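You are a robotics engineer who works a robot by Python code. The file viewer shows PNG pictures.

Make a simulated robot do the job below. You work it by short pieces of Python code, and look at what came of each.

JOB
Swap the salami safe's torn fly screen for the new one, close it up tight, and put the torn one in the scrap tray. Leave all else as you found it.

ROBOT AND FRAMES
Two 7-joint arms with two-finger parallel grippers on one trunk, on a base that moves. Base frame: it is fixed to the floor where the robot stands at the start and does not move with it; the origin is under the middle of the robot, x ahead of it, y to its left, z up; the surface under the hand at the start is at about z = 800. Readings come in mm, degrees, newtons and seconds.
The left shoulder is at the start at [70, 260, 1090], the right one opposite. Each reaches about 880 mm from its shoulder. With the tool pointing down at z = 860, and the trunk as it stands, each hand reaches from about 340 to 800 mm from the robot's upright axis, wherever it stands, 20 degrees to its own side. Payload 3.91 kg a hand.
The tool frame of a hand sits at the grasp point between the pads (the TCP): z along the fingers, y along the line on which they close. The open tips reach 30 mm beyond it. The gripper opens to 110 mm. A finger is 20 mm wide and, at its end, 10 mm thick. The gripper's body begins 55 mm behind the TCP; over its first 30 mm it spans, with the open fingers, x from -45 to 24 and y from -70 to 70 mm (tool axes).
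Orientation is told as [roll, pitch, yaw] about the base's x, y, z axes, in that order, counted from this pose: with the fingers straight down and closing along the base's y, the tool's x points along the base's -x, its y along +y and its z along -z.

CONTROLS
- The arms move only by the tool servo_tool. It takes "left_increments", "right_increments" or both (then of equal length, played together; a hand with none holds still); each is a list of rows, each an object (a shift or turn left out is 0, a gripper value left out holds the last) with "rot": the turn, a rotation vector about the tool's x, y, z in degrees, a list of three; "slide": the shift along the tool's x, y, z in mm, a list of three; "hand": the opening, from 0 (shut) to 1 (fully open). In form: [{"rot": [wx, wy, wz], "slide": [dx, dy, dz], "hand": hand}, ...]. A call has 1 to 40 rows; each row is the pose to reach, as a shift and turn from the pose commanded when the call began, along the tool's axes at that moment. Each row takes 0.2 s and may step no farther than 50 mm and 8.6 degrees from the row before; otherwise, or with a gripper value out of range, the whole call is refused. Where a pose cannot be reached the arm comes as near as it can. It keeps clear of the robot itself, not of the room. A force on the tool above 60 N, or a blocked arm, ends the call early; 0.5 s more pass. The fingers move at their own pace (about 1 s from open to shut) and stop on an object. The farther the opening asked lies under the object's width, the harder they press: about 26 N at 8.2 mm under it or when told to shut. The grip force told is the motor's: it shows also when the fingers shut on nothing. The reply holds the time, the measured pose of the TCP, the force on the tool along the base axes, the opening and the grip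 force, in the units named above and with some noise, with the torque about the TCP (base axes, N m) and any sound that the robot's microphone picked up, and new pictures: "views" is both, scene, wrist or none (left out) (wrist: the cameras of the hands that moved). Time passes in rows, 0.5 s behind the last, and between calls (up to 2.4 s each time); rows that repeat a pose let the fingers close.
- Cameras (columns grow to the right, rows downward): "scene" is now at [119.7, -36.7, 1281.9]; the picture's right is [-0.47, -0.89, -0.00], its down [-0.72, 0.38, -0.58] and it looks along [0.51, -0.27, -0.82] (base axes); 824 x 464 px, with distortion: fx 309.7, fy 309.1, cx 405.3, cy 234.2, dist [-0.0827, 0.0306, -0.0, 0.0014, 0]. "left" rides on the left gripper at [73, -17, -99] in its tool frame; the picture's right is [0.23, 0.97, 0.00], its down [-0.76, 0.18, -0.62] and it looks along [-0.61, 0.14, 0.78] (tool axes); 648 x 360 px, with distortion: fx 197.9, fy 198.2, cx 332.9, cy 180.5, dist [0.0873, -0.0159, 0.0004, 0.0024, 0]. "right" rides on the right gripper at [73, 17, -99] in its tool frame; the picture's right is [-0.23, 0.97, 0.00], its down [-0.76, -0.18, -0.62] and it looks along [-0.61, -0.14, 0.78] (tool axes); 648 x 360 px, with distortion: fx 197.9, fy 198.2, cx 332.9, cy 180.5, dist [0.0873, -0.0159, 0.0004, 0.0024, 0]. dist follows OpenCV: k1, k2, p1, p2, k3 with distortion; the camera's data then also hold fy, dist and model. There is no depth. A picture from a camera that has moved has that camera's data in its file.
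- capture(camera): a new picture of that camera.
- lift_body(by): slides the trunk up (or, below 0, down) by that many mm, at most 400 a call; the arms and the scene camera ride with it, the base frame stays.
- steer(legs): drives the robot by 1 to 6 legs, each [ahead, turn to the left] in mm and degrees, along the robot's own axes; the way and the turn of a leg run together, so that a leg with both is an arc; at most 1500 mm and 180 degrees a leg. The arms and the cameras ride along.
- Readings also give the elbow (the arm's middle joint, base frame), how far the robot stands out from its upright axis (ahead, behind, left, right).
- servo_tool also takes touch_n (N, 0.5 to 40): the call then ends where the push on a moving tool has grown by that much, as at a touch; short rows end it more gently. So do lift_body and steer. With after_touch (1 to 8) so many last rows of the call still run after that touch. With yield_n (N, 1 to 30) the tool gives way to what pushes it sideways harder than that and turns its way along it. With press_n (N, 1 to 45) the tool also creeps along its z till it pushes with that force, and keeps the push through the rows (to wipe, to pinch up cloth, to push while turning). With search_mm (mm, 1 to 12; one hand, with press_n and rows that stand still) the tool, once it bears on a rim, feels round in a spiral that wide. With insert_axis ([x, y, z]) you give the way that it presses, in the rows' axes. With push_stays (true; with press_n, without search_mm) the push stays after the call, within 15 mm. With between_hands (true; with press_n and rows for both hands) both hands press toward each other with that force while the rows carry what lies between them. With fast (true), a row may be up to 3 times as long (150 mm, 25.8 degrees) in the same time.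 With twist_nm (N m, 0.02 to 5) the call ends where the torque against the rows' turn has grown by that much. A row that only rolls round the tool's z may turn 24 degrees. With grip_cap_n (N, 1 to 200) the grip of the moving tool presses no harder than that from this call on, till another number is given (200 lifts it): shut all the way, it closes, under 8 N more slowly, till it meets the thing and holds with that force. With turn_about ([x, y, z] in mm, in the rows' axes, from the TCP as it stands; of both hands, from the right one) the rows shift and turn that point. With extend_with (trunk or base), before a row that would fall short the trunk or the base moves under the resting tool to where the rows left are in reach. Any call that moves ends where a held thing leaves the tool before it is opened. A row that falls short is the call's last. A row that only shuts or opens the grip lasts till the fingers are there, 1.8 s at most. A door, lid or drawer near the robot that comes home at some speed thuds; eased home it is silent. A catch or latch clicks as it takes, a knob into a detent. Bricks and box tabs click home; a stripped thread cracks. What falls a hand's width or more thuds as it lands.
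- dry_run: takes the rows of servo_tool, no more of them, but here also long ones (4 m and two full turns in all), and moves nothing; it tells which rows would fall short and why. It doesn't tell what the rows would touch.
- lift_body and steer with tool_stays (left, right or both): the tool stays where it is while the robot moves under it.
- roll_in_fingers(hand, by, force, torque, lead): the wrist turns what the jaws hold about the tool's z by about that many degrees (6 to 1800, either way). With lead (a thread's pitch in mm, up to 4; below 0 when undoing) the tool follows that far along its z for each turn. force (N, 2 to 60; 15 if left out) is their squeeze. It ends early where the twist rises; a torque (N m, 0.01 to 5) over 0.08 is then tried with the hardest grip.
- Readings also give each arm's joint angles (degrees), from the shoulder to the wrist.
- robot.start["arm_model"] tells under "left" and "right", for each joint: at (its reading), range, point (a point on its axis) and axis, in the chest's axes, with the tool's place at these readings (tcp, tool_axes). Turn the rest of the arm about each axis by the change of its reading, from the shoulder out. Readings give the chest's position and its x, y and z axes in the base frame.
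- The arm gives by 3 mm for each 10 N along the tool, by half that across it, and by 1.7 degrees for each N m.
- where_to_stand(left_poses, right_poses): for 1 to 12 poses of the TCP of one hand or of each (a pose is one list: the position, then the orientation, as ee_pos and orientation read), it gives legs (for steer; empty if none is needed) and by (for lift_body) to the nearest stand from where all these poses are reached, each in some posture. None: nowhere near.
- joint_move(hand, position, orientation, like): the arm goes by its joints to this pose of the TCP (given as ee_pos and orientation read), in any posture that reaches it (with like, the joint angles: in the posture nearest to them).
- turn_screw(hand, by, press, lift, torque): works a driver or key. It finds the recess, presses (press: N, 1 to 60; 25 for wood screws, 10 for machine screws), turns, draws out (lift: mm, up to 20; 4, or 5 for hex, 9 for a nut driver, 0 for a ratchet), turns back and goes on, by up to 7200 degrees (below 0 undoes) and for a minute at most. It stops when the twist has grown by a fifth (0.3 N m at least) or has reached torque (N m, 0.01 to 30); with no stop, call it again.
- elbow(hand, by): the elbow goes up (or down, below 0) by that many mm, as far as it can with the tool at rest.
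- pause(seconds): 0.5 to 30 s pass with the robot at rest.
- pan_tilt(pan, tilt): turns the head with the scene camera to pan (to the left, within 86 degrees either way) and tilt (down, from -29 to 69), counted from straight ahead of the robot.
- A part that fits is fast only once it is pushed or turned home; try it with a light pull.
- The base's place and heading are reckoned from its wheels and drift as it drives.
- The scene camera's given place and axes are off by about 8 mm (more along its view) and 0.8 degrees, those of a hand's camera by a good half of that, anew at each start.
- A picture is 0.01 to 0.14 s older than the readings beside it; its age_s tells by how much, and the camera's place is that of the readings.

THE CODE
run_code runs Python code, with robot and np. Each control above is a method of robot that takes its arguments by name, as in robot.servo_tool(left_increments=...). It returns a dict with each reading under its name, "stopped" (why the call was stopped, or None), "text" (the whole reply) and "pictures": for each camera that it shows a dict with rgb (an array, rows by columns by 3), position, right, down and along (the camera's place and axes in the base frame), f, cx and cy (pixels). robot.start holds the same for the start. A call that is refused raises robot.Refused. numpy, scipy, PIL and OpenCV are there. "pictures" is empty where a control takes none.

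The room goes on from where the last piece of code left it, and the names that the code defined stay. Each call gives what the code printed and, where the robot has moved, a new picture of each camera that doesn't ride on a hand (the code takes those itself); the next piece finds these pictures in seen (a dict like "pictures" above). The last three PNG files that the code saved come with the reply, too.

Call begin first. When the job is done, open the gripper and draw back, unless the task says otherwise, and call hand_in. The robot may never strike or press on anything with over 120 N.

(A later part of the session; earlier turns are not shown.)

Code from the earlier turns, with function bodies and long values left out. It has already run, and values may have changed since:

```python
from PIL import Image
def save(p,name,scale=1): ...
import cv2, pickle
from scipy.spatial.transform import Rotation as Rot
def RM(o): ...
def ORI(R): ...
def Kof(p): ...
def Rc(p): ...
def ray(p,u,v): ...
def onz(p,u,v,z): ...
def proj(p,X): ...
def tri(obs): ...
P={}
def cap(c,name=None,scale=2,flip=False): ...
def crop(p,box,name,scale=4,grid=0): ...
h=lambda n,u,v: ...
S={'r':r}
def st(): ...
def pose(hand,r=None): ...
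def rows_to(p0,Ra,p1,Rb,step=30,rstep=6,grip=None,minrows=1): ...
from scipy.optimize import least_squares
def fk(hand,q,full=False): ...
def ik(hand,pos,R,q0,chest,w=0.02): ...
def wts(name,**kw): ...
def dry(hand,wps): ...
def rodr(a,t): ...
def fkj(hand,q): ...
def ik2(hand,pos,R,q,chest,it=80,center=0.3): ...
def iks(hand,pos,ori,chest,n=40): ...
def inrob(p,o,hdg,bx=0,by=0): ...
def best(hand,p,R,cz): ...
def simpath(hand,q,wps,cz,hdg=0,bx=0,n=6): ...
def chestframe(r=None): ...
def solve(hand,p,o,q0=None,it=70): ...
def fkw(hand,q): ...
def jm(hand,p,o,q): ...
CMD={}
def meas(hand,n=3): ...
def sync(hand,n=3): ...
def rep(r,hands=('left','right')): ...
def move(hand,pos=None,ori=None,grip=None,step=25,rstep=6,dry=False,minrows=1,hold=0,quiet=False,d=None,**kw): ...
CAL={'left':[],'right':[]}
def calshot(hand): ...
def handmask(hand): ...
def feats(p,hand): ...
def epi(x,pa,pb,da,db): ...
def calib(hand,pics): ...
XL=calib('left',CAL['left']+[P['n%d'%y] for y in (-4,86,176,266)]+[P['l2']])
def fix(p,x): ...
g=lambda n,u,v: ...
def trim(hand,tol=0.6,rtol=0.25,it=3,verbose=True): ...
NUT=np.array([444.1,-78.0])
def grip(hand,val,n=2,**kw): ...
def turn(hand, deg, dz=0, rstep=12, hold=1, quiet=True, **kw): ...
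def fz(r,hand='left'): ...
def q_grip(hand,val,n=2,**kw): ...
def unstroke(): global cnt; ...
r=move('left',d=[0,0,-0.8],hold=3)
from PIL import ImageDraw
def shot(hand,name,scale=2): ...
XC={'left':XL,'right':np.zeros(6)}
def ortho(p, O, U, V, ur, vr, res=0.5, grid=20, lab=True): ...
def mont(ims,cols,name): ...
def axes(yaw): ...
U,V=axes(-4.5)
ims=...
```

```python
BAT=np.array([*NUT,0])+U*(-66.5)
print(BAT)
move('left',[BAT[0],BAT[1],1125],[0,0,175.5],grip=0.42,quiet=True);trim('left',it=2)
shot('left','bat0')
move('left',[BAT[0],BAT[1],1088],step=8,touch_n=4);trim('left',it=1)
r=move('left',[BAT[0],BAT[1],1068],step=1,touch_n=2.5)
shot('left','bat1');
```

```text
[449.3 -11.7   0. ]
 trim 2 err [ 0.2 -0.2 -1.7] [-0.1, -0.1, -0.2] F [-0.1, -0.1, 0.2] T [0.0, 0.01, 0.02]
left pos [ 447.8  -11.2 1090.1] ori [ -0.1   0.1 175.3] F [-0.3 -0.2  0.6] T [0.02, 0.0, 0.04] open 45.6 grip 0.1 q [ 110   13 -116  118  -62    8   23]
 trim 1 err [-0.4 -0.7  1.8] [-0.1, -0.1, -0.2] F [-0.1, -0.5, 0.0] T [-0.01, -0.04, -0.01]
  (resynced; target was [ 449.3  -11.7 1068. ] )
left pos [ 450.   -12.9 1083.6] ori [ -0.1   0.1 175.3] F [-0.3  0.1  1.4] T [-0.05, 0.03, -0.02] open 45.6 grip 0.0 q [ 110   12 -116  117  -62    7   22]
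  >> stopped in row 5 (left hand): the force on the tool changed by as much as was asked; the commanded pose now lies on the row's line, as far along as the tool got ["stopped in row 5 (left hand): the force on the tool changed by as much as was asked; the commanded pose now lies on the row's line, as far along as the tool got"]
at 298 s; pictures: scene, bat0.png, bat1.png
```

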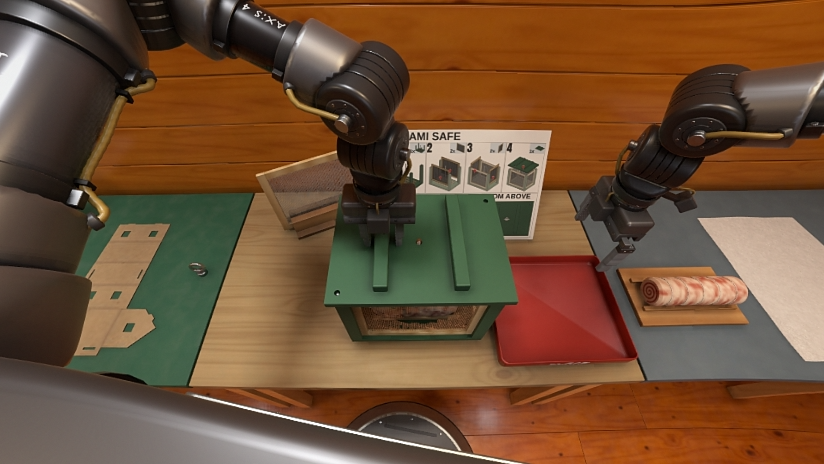

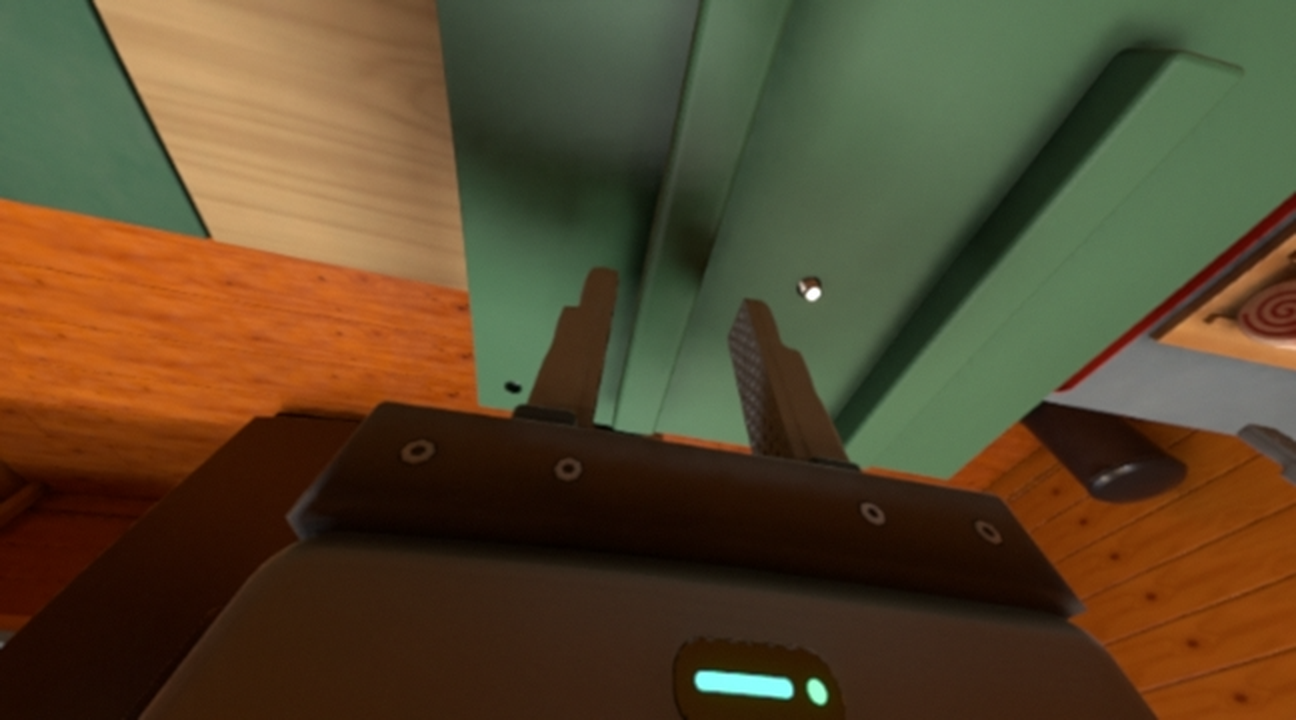

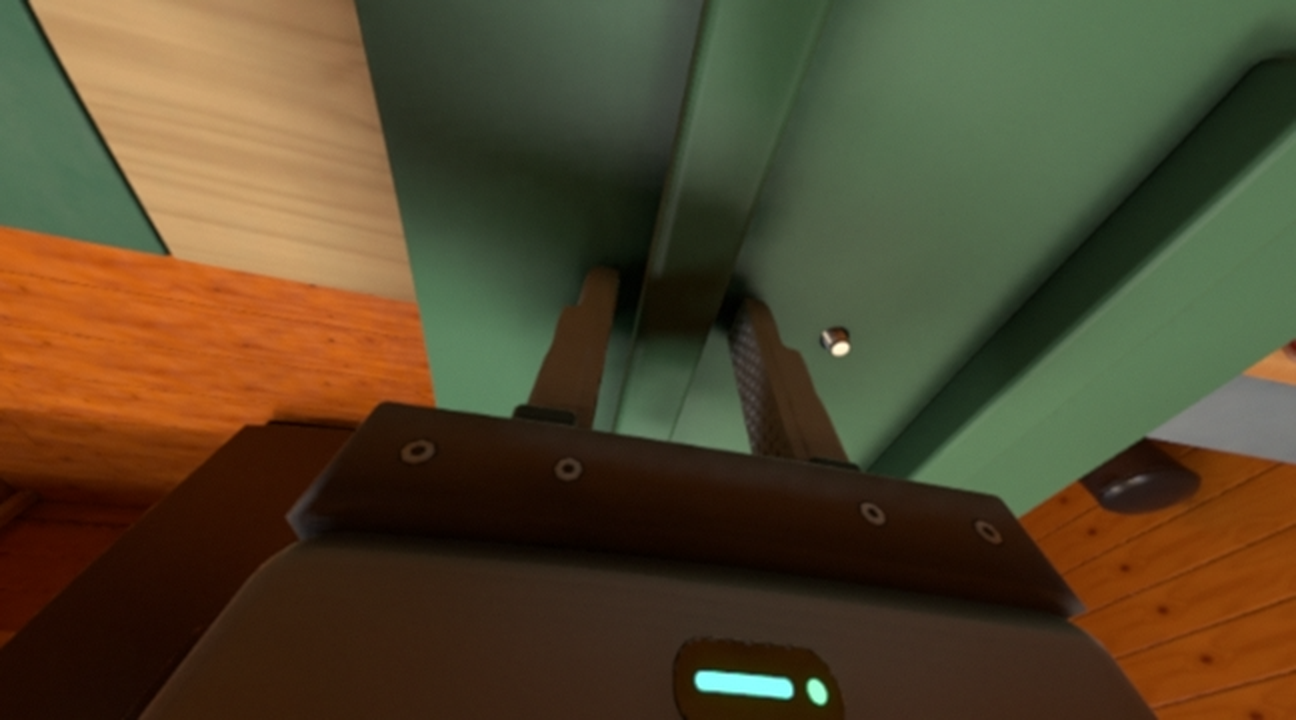

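```python
move('left',d=[0,0,0.7],hold=1)
grip('left',0,4)
r=robot.pause(seconds=1);rep(r,('left',))
LIDHOME=pose('left'); print(LIDHOME[0],ORI(LIDHOME[1]))
shot('left','lidheld0')
P['sc_lid0']=robot.capture(camera='scene')['pictures']['scene']
for i in range(3):
    r=move('left',d=[0,0,2],minrows=2,hold=3)
shot('left','lidheld1');
```

```text
left pos [ 450.1  -11.2 1085.3] ori [ -0.1   0.1 175.3] F [0.3 1.  0.9] T [-0.03, -0.01, 0.02] open 45.8 grip 0.1 q [ 110   13 -116  118  -62    7   22]
left pos [ 450.5  -10.9 1085.2] ori [  0.2   0.1 175.3] F [0.3 0.5 1.2] T [0.15, -0.03, -0.06] open 24.8 grip 25.9 q [ 110   13 -116  118  -62    7   22]
left pos [ 450.9  -11.  1084. ] ori [  0.2   0.1 175.4] F [-1.2  0.5  0.2] T [0.14, -0.01, 0.0] open 24.8 grip 26.4 q [ 110   13 -116  118  -62    7   22]
[ 450.9  -11.  1084. ] [  0.2   0.1 175.4]
left pos [ 452.   -13.5 1086.8] ori [ -0.2   0.1 175.3] F [-1.2  1.5 -3. ] T [0.31, -0.04, -0.03] open 24.8 grip 26.4 q [ 110   12 -116  117  -62    8   22]
left pos [ 451.2  -12.8 1087.8] ori [ -0.5   0.  175.4] F [-0.8  3.9 -5.1] T [0.43, -0.01, 0.12] open 24.8 grip 26.2 q [ 110   12 -116  117  -63    8   23]
left pos [ 450.6  -11.6 1089. ] ori [ -0.5   0.  175.5] F [ 0.3  2.1 -5.5] T [0.53, 0.02, 0.14] open 24.8 grip 26.0 q [ 110   12 -116  117  -63    8   23]
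at 305 s; pictures: scene, lidheld0.png, lidheld1.png
```

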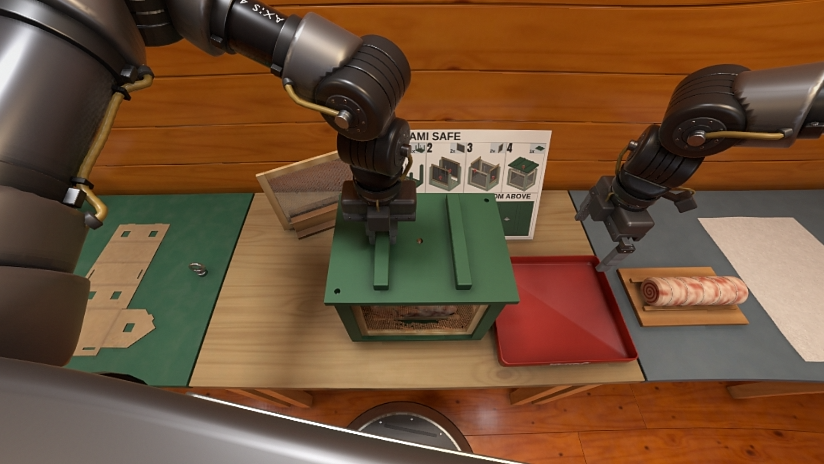

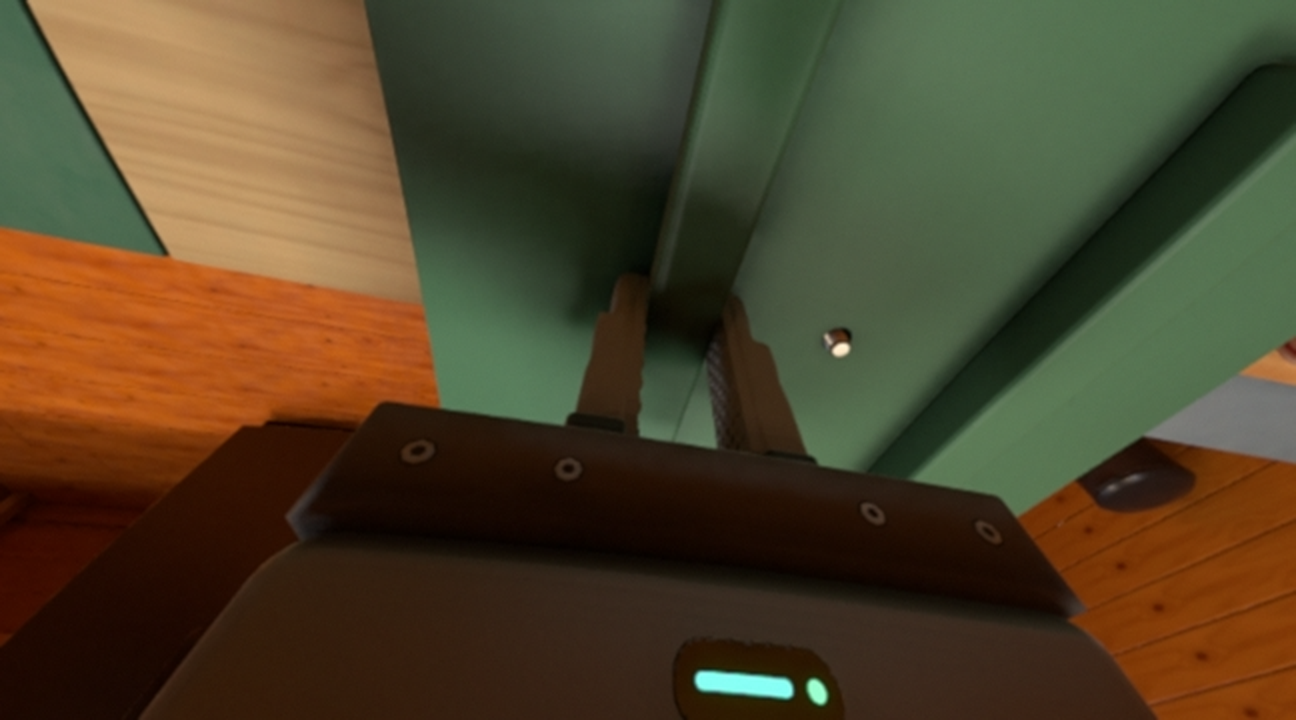

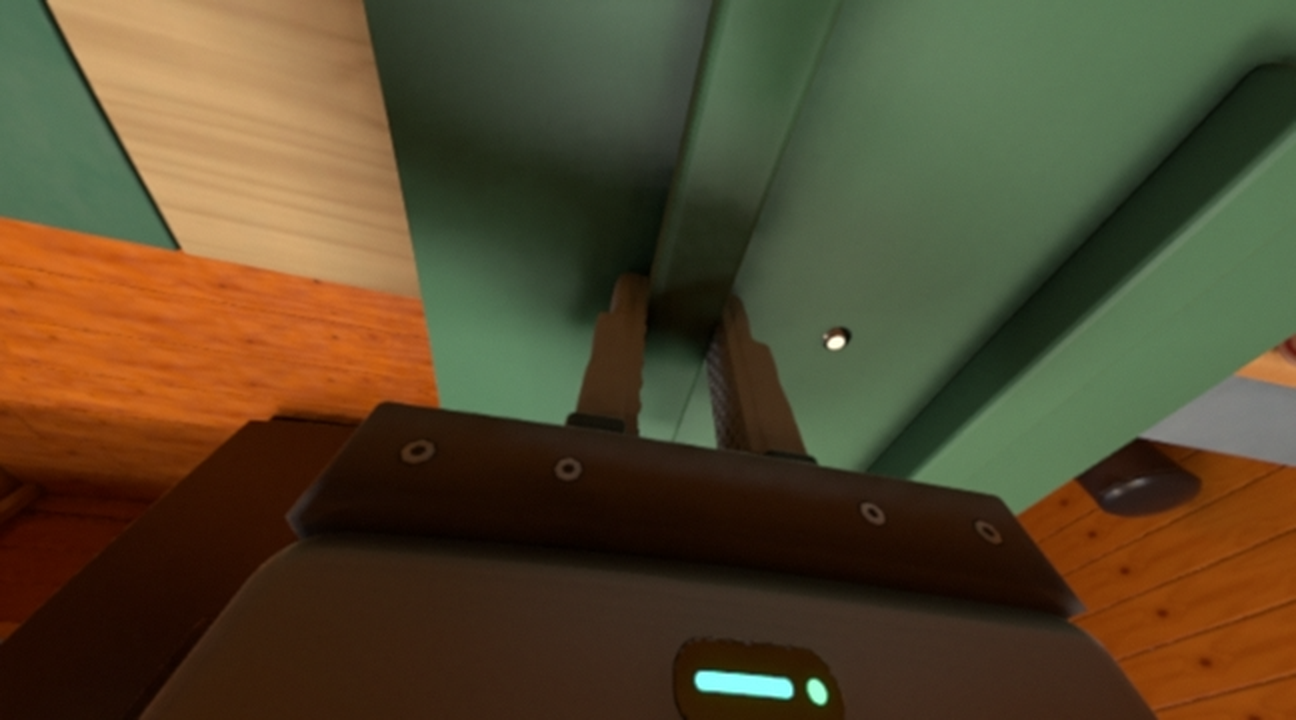

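```python
move('left',[450.6,-11,1091],[0.6,0,175.4],minrows=2,hold=2)
for i in range(3):
    r=move('left',d=[0,0,5],step=1.5,hold=2,touch_n=8)
    if r['stopped']:break
else:
    move('left',d=[0,0,30],step=5,hold=2,touch_n=8)
shot('left','lidheld2');
```

```text
left pos [ 452.   -11.  1091.8] ori [  0.2  -0.1 175.4] F [-0.9  0.3 -6.2] T [0.32, 0.0, -0.01] open 24.8 grip 26.0 q [ 110   13 -116  118  -62    8   22]
left pos [ 449.7  -10.7 1099.5] ori [  1.2   0.  175.5] F [ 0.  -0.2 -0.8] T [-0.03, -0.07, -0.01] open 24.8 grip 26.2 q [ 111   14 -115  118  -62    9   22]
left pos [ 452.4  -10.2 1100.7] ori [  0.7   0.  175.5] F [ 1.1 -1.  -5.1] T [0.21, -0.09, 0.17] open 24.8 grip 26.3 q [ 111   14 -115  118  -63    9   23]
left pos [ 450.8  -10.6 1106.7] ori [  0.8   0.1 175.5] F [-0.2  0.1 -5.7] T [0.35, -0.05, 0.04] open 24.8 grip 26.4 q [ 112   14 -114  119  -63   10   23]
left pos [ 450.9   -8.8 1137.4] ori [  0.8   0.1 175.4] F [-0.5  0.7 -5. ] T [0.34, -0.03, 0.0] open 24.8 grip 26.0 q [ 115   15 -112  120  -64   14   23]
at 314 s; pictures: scene, lidheld2.png
```

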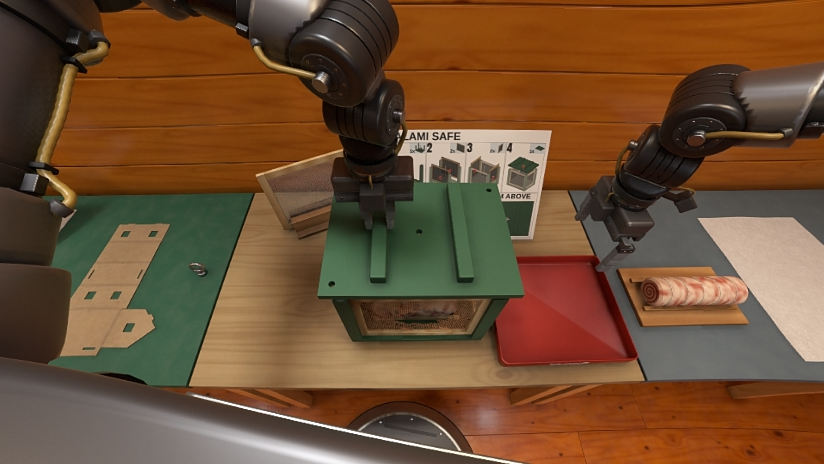

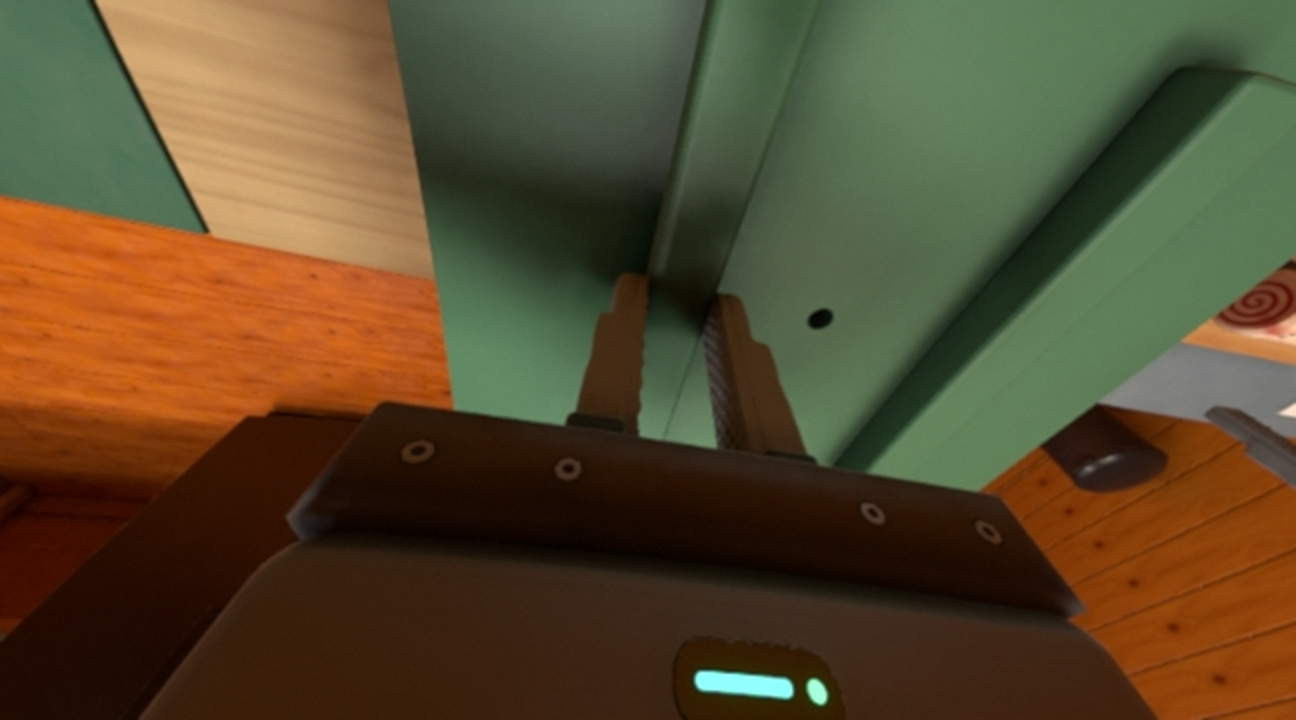

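```python
def intool(p,u,v,zt):
    t,R=p['tcp'];o,d=ray(p,u,v);o=R.T@(o-t);d=R.T@d;return o+d*(zt-o[2])/d[2]
print('before',intool(P['lidheld1'],837/2,339/2,30))
for zt in (35,40,42,45,48): print(zt,intool(P['lidheld2'],820/2,318/2,zt), intool(P['lidheld2'],1255/2,72/2,zt-22))
p=robot.capture(camera='left')['pictures']['left']
def blob(p,u,v,r=9):
    gq=cv2.cvtColor(p['rgb'],cv2.COLOR_RGB2GRAY).astype(float)[v-r:v+r+1,u-r:u+r+1];w=np.clip(np.median(gq)*0.8-gq,0,None)
    yy,xx=np.mgrid[v-r:v+r+1,u-r:u+r+1];return (w*xx).sum()/w.sum(),(w*yy).sum()/w.sum()
print(blob(P['lidheld2'],410,159),blob(p,410,159))
p=cap('right','a')
```

```text
before [ 0.8 68.4 30. ]
35 [ 4.2 58.7 35. ] [ 92.3 103.8  13. ]
40 [ 1.6 61.7 40. ] [ 93.  109.4  18. ]
42 [ 0.5 62.9 42. ] [ 93.3 111.6  20. ]
45 [-1.  64.7 45. ] [ 93.8 115.   23. ]
48 [-2.6 66.5 48. ] [ 94.3 118.3  26. ]
(np.float64(409.68404452017546), np.float64(158.99789725555596)) (np.float64(409.6914001972109), np.float64(158.99809832370758))
at 314 s; pictures: a.png
```

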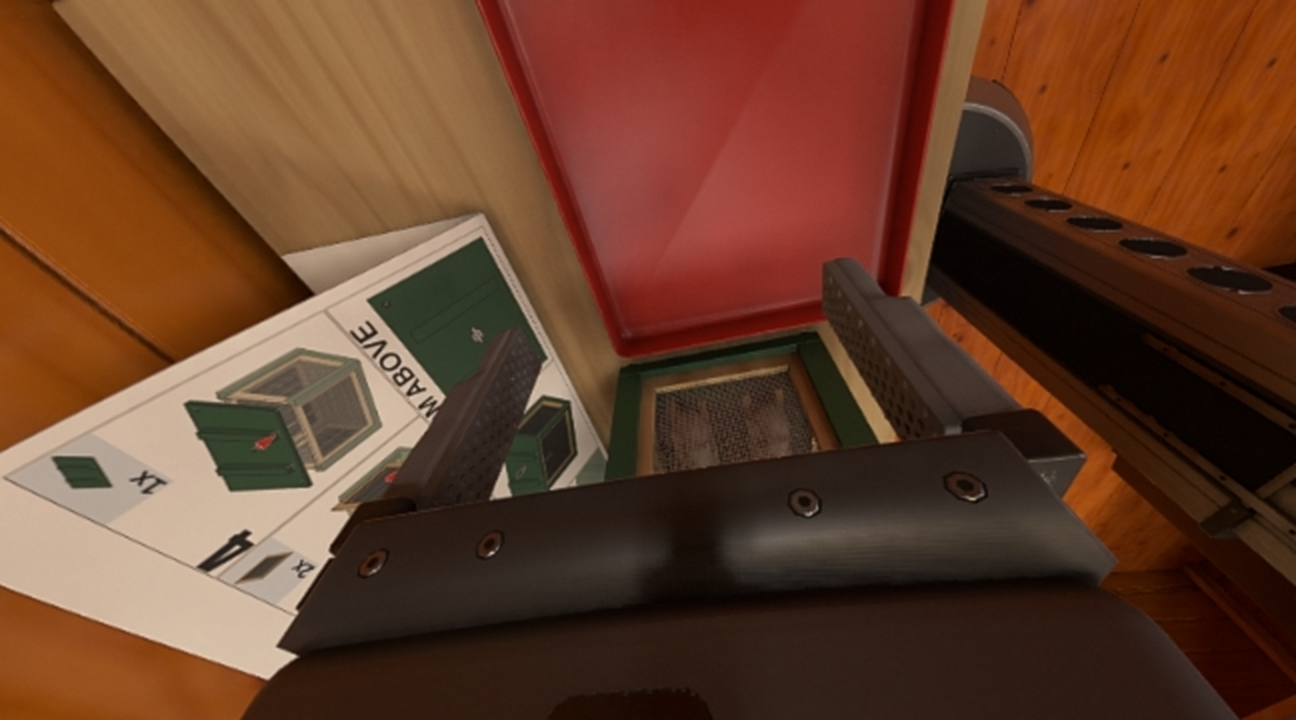

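```python
a,b=P['lidheld1'],P['lidheld2']
print('before edge',intool(a,363/2,0,30),intool(a,440/2,405/2,30),'batten corner',intool(a,1262/2,64/2,30),intool(a,868/2,468/2,30))
for zt in (36,38,40,42,44,46): print(zt,intool(b,389/2,0,zt),intool(b,454/2,408/2,zt),intool(b,1178/2,69/2,zt),intool(b,835/2,462/2,zt))
p=cap('scene','sc');crop(p,(300,150,540,350),'b.png',5)
mont([Image.fromarray(x['rgb']).crop((270,100,430,230)).resize((640,520),Image.BICUBIC) for x in (a,b)],2,'a.png')
```

```text
before edge [ 63.7 -88.6  30. ] [-73.5 -89.2  30. ] batten corner [ 98.3 125.   30. ] [-71.8 123.8  30. ]
36 [ 62.3 -86.6  36. ] [-82.7 -86.8  36. ] [ 92.5 110.3  36. ] [-79.4 109.7  36. ]
38 [ 62.1 -87.6  38. ] [-85.1 -87.8  38. ] [ 92.8 112.2  38. ] [-81.7 111.6  38. ]
40 [ 61.9 -88.5  40. ] [-87.4 -88.8  40. ] [ 93.  114.2  40. ] [-84.  113.6  40. ]
42 [ 61.7 -89.5  42. ] [-89.7 -89.7  42. ] [ 93.3 116.1  42. ] [-86.3 115.5  42. ]
44 [ 61.5 -90.5  44. ] [-92.1 -90.7  44. ] [ 93.5 118.1  44. ] [-88.5 117.4  44. ]
46 [ 61.3 -91.5  46. ] [-94.4 -91.7  46. ] [ 93.8 120.   46. ] [-90.8 119.4  46. ]
at 314 s; pictures: sc.png, b.png, a.png
```

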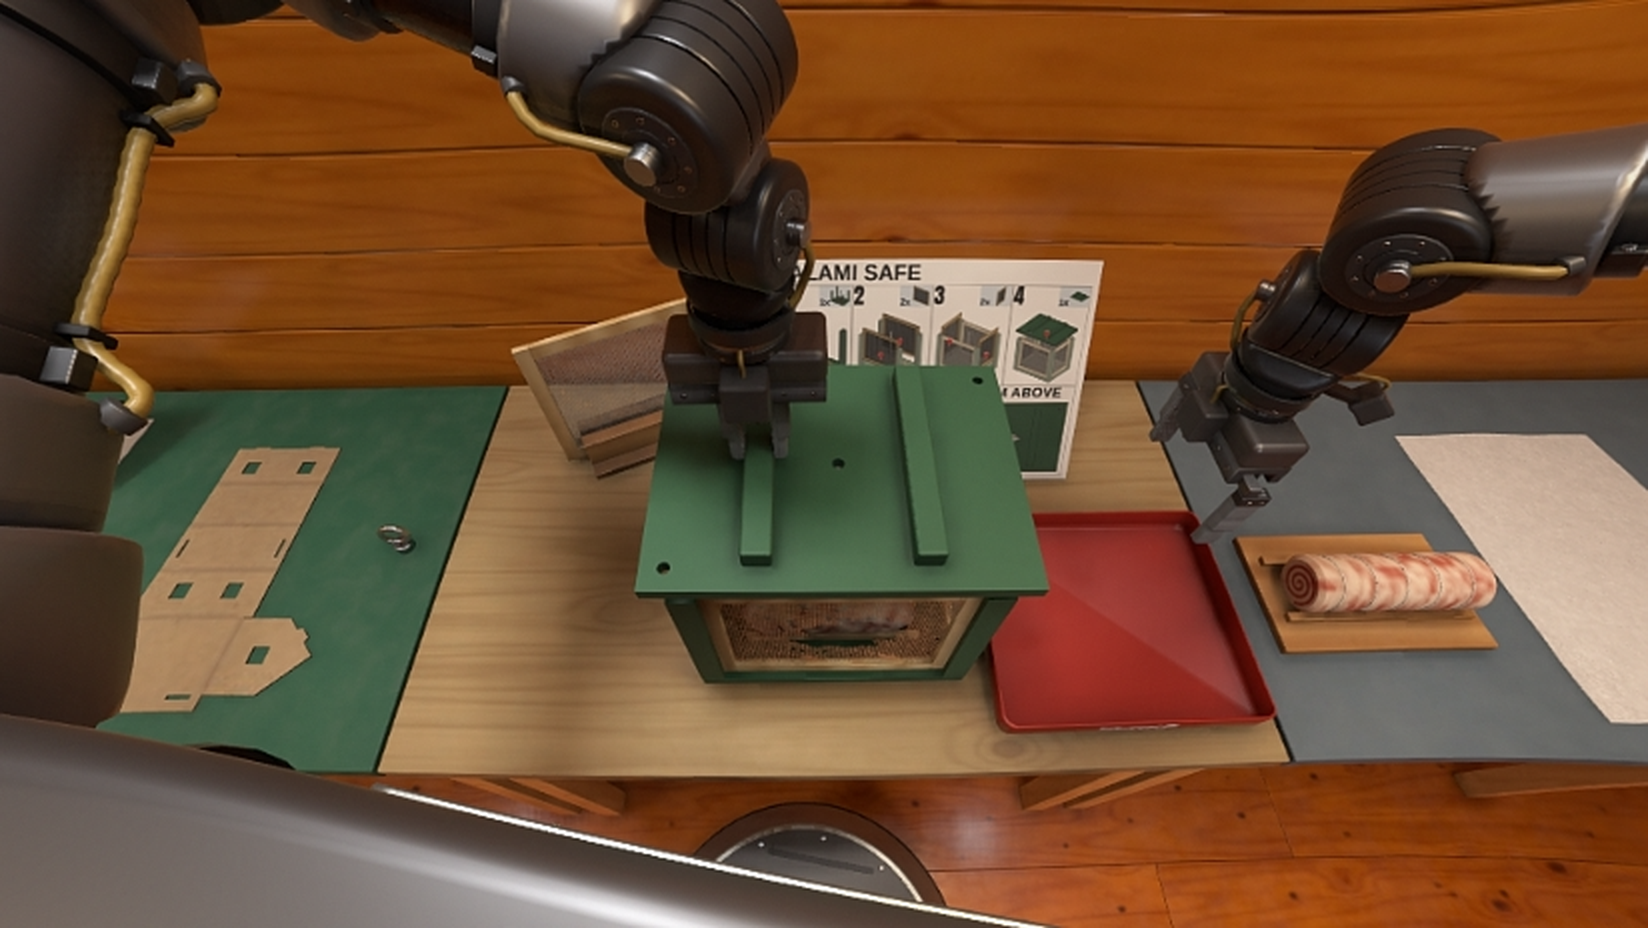

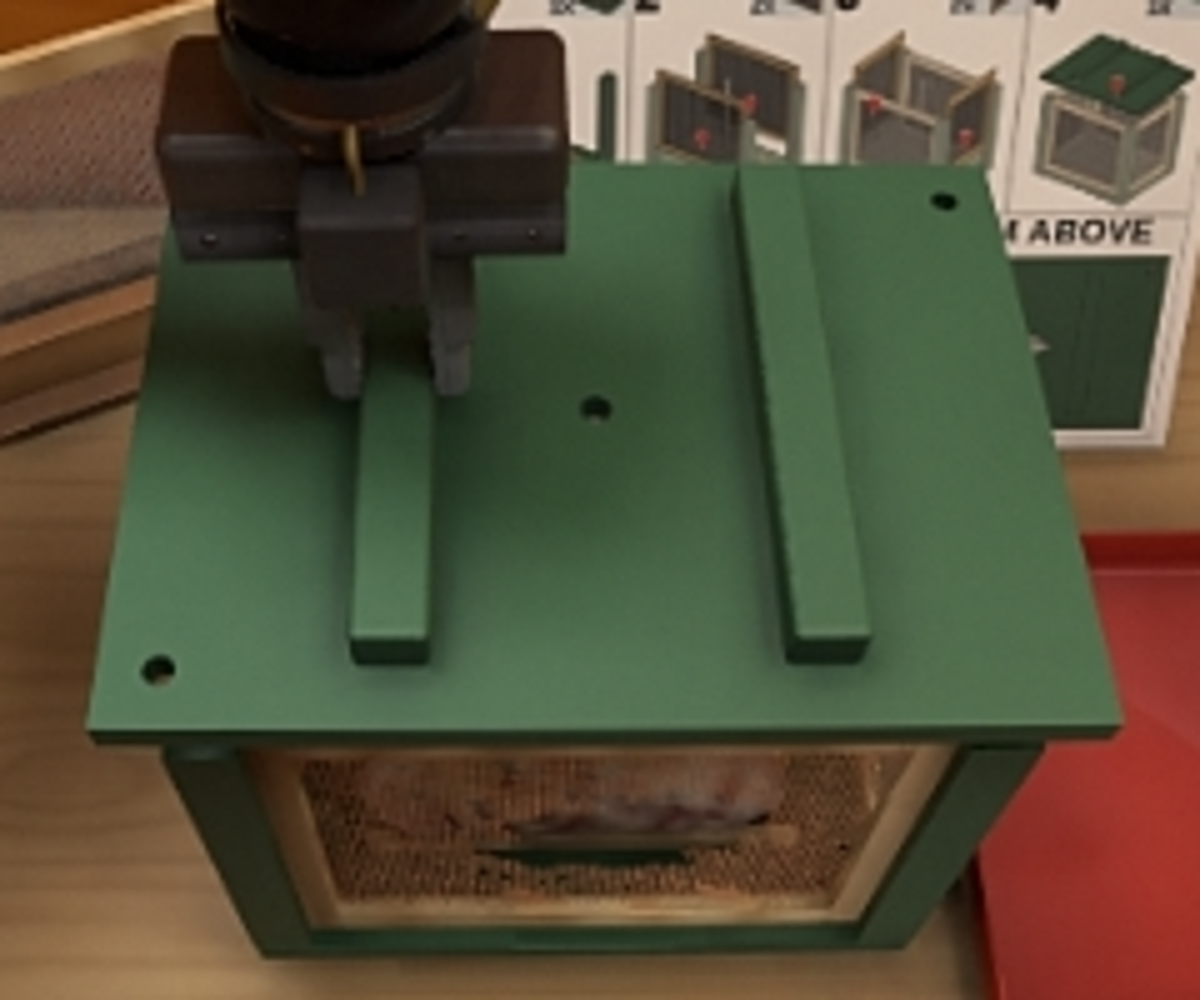

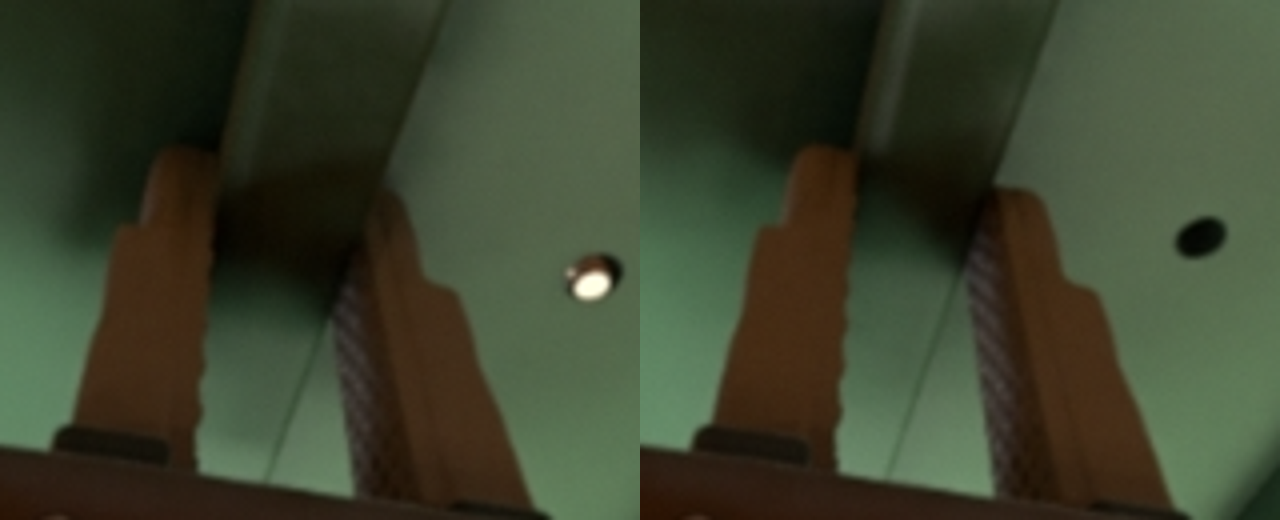

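```python
s0=P['sc_lid0'];s1=P['sc']
crop(s0,(300,150,540,350),'a.png',5)
for nm,pp,pts in [('seated',s0,[(337,293),(485,201),(419,242)]),('now',s1,[(331,284),(489,190),(419,231)])]:
    print(nm,[np.round(blob(pp,u,v,6),2).tolist() for u,v in pts],pp['position'])
mont([Image.fromarray(x['rgb']).crop((380,0,648,260)).resize((804,780),Image.BICUBIC) for x in (P['lidheld0'],P['lidheld2'])],2,'b.png')
```

```text
seated [[337.08, 291.54], [485.93, 200.44], [421.29, 241.89]] [ 126.7  -19.6 1533.4]
now [[331.19, 283.32], [488.41, 189.86], [418.81, 231.06]] [ 126.9  -19.9 1533.3]
at 314 s; pictures: a.png, b.png
```

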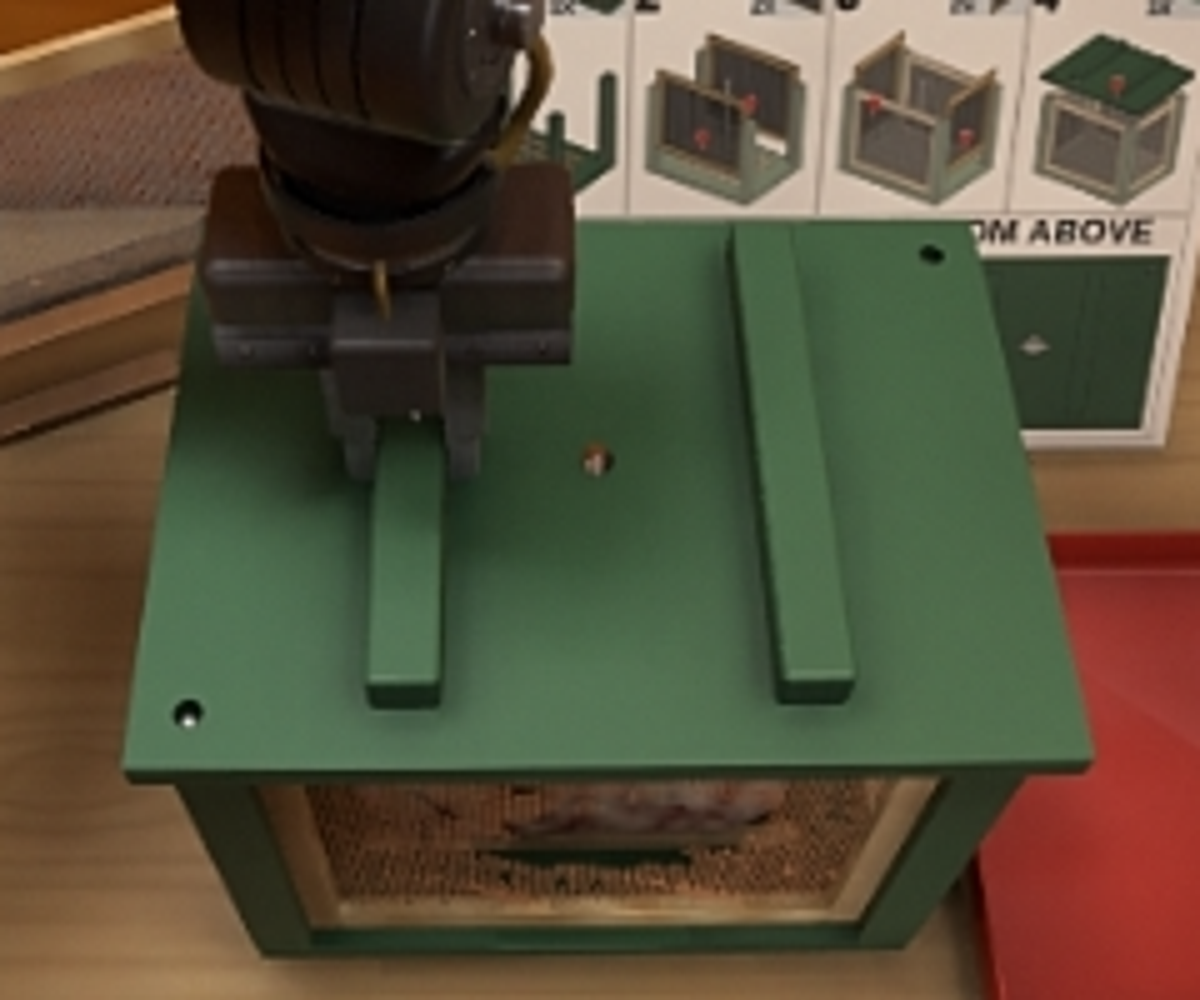

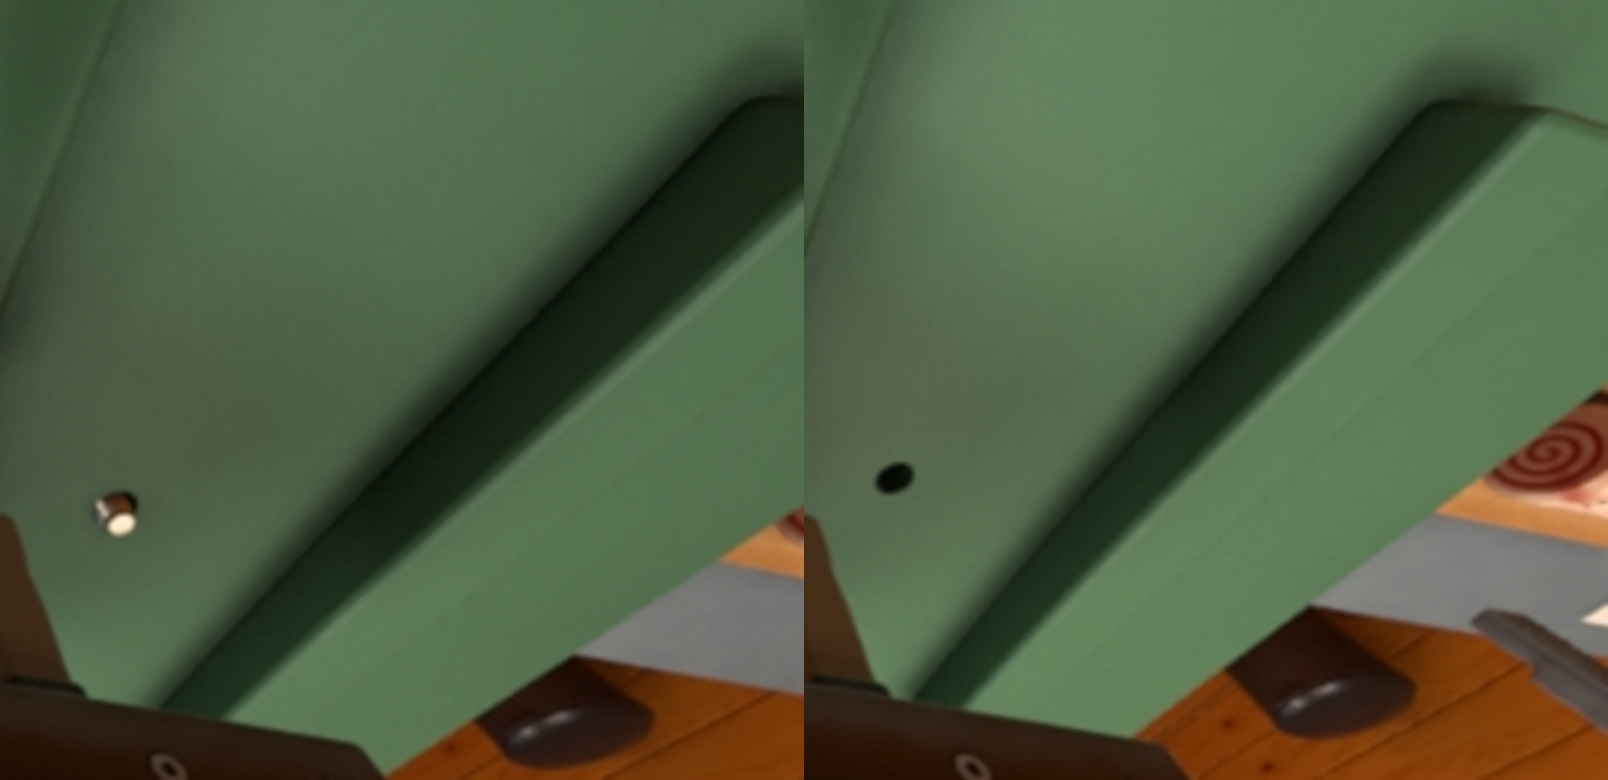

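```python
k5=lambda X,Y:(300+X/5-.5,150+Y/5-.5)
A=[(123,769),(1094,760),(967,222),(189,713),(931,254),(597,461),(368,681),(441,680),(777,682),(854,680)]
B=[(87,729),(1123,724),(984,167),(159,670),(944,201),(596,408),(352,637),(429,637),(787,638),(872,637)]
X0=np.array([onz(s0,*k5(*a),1053.6 if i<6 else 1075) for i,a in enumerate(A)]);print(X0)
w0,w1=P['lidheld0'],P['lidheld2']
k3=lambda X,Y:(380+X/3-.5,Y/3-.5)
Wp=np.array([onz(w0,*k3(119,508),1053.6),onz(w0,*k3(752,98),1053.6)]);Wq=[k3(894-804,478),k3(1436-804,102)]
E0=[onz(w0,365/2,0,1053.6),onz(w0,440/2,405/2,1053.6)]
E1=[onz(w0,*k3(384,778),1053.6),onz(w0,*k3(804,504),1053.6)]
C0=np.array([*NUT,1053.6])
def f(x):
    R=Rot.from_rotvec(x[3:],degrees=True).as_matrix();T=lambda X:(np.array(X)-C0)@R.T+C0+x[:3]
    e=[(proj(s1,T(X0))-np.array([k5(*b) for b in B])).ravel()/0.3,(proj(w1,T(Wp))-Wq).ravel()/0.7]
    for E,pts in [(E0,[(389/2,0),(454/2,408/2)]),(E1,[k3(1135-804,738),k3(1608-804,385)])]:
        a,b=T(E)
        for uv in pts:
            o,d=ray(w1,*uv);n=np.cross(a-o,b-o);e.append([198*n@d/np.linalg.norm(n)/0.5])
    return np.concatenate(e)
s=least_squares(f,np.array([0,0,35,0,0,0.]));print(np.round(s.x,2).tolist(),np.round(s.fun,1),np.sqrt(np.diag(np.linalg.inv(s.jac.T@s.jac))).round(2).tolist())
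print(w1['tcp'][0],ORI(w1['tcp'][1]),CMD['left'][0],ORI(CMD['left'][1]))
```

```text
[[ 333.2   97.  1053.6]
 [ 308.3 -223.4 1053.6]
 [ 547.4 -240.1 1053.6]
 [ 351.7   75.8 1053.6]
 [ 531.1 -220.6 1053.6]
 [ 441.3  -72.2 1053.6]
 [ 348.3   13.7 1075. ]
 [ 346.7   -9.9 1075. ]
 [ 336.5 -118.5 1075. ]
 [ 334.9 -143.6 1075. ]]
[-3.02, 2.32, 37.2, 0.92, 0.01, 0.16] [-0.3  0.8  0.4  0.6 -1.7  1.1 -0.5  0.8  0.2 -0.1 -0.9  1.4 -0.8 -0.6  0.1 -1.   1.   0.9 -1.   0.4  2.7  0.3  0.9 -0.9  0.5 -0.4 -0.7 -0.2] [0.19, 0.15, 0.29, 0.13, 0.13, 0.07]
[ 451.    -8.8 1137.2] [  0.8   0.1 175.4] [ 450.6  -11.  1136. ] [  0.6   0.  175.4]
at 314 s; pictures: none, as the robot has not moved
```

```python
move('left',[452.7,-11.2,1128],[0.0,0,175.3],step=2,hold=2);trim('left',it=2)
r=move('left',d=[0,0,-30],step=0.8,touch_n=3)
r=robot.pause(seconds=0.8);rep(r,('left',))
shot('left','a');
```

```text
left pos [ 452.9   -9.  1128.3] ori [  0.4  -0.1 175.5] F [-0.1 -0.7 -5.1] T [0.36, -0.08, -0.02] open 24.8 grip 26.0 q [ 114   15 -113  118  -64   13   22]
 trim 2 err [ 0.5  0.4 -1.1] [0.1, -0.2, -0.1] F [0.0, 0.6, -5.4] T [0.36, -0.04, 0.02]
  (resynced; target was [ 452.7  -11.2 1098. ] )
left pos [ 452.4  -12.  1103. ] ori [  0.5   0.1 175.3] F [-0.4  0.  -4.5] T [0.09, 0.05, -0.02] open 24.8 grip 26.2 q [ 111   14 -114  118  -63    9   22]
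  >> stopped in row 36 (left hand): the force on the tool changed by as much as was asked; the commanded pose now lies on the row's line, as far along as the tool got ["stopped in row 36 (left hand): the force on the tool changed by as much as was asked; the commanded pose now lies on the row's line, as far along as the tool got"]
left pos [ 452.4  -12.  1102.9] ori [  0.5   0.1 175.3] F [-0.6  1.1 -3.5] T [0.08, 0.04, 0.0] open 24.8 grip 26.2 q [ 111   14 -114  118  -63    9   22]
at 328 s; pictures: scene, a.png
```

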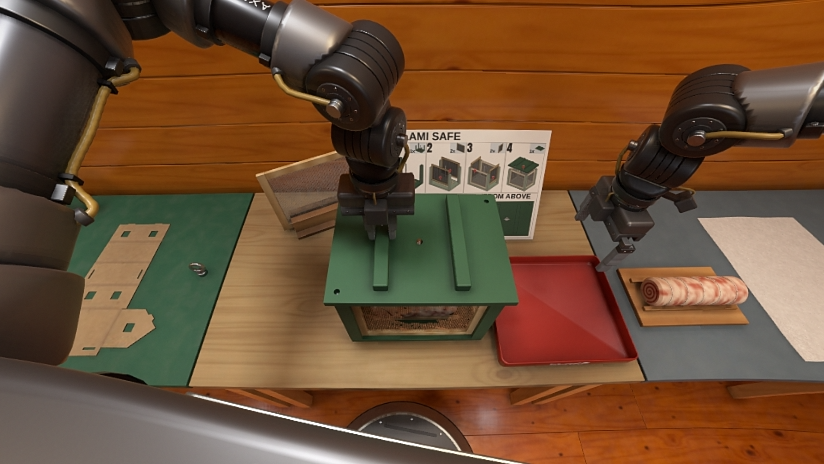

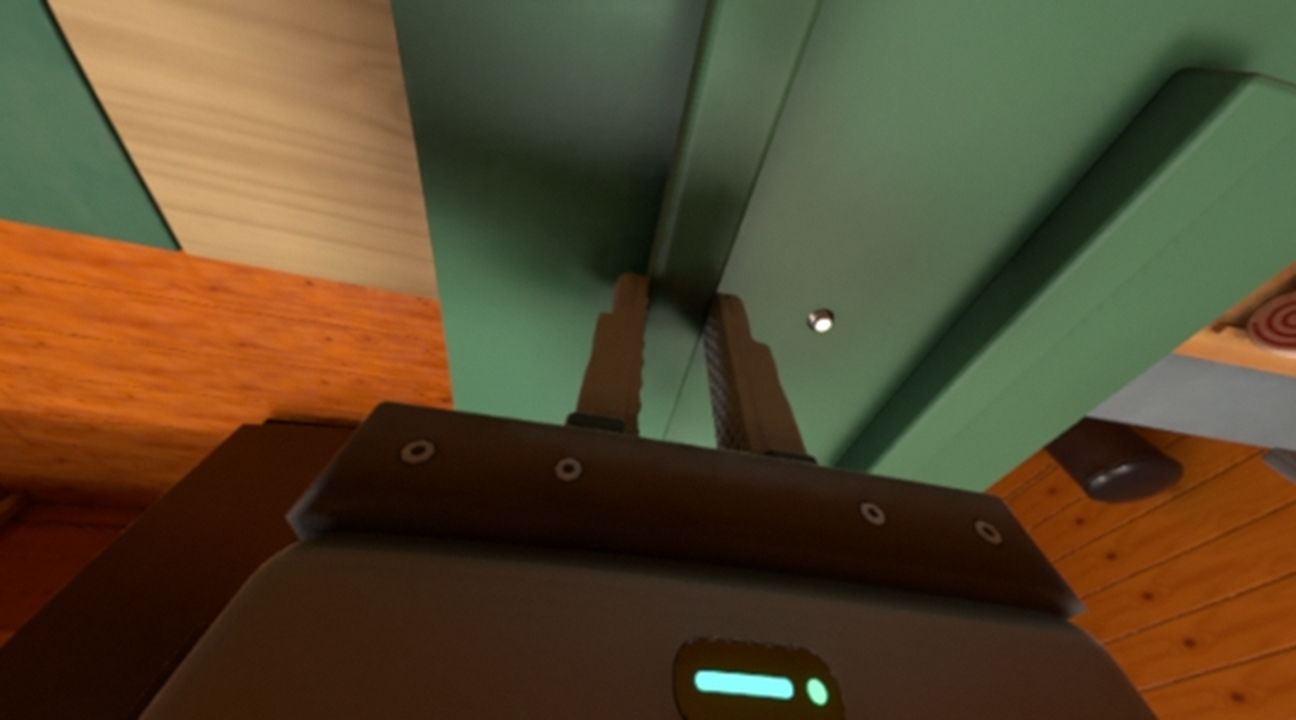

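```python
r=move('left',[451.8,-11.6,1099.8],[0.1,0,175.3],minrows=4,hold=3)
if fz(r)<-1.5: r=move('left',d=[0,0,-1.2],minrows=2,hold=3)
grip('left',0.3,3)
move('left',[449.5,-11.3,1088],[0,0,175.4],step=3,touch_n=4);trim('left',it=1)
r=move('left',d=[0,0,-8],step=0.7,touch_n=2.5)
grip('left',0,4)
r=robot.pause(seconds=1);rep(r,('left',))
shot('left','lidheld3');
```

```text
left pos [ 451.8  -11.7 1100.3] ori [  0.6   0.2 175.4] F [ 0.4 -0.6 -2.6] T [-0.23, 0.03, 0.0] open 24.8 grip 26.0 q [ 111   14 -114  118  -63    9   22]
left pos [ 451.6  -11.8 1099.8] ori [  0.7   0.2 175.4] F [ 0.1  0.8 -0.6] T [-0.15, 0.01, 0.04] open 24.8 grip 25.9 q [ 111   14 -114  118  -63    9   22]
left pos [ 451.7  -11.7 1099.9] ori [  0.8   0.2 175.3] F [ 0.1 -0.4 -0.6] T [0.02, -0.02, 0.0] open 32.7 grip 0.2 q [ 111   14 -114  118  -63    9   22]
left pos [ 448.   -11.8 1087.4] ori [ -0.3   0.1 175.4] F [ 0.4  0.4 -0.2] T [0.0, 0.02, 0.02] open 32.7 grip 0.1 q [ 109   13 -115  118  -64    7   23]
 trim 1 err [-0.1 -0.9 -0.5] [-0.3, -0.1, 0.0] F [0.5, 0.2, 0.2] T [-0.03, -0.03, 0.01]
  (resynced; target was [ 449.5  -11.3 1080. ] )
left pos [ 449.   -11.6 1082.9] ori [ -0.3   0.1 175.4] F [-1.1 -0.3  0.8] T [-0.02, 0.01, 0.0] open 32.6 grip 0.1 q [ 109   13 -115  118  -64    7   23]
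  >> stopped in row 9 (left hand): the force on the tool changed by as much as was asked; the commanded pose now lies on the row's line, as far along as the tool got ["stopped in row 9 (left hand): the force on the tool changed by as much as was asked; the commanded pose now lies on the row's line, as far along as the tool got"]
left pos [ 449.1  -11.8 1083. ] ori [ -0.3   0.  175.4] F [-0.4 -0.5  0.5] T [0.01, 0.05, -0.01] open 24.9 grip 25.9 q [ 109   13 -115  118  -64    7   22]
left pos [ 449.1  -11.8 1083. ] ori [ -0.3   0.  175.4] F [-0.1  0.5  1.6] T [0.02, 0.02, 0.06] open 24.9 grip 26.0 q [ 109   13 -115  118  -64    7   22]
at 340 s; pictures: scene, lidheld3.png
```

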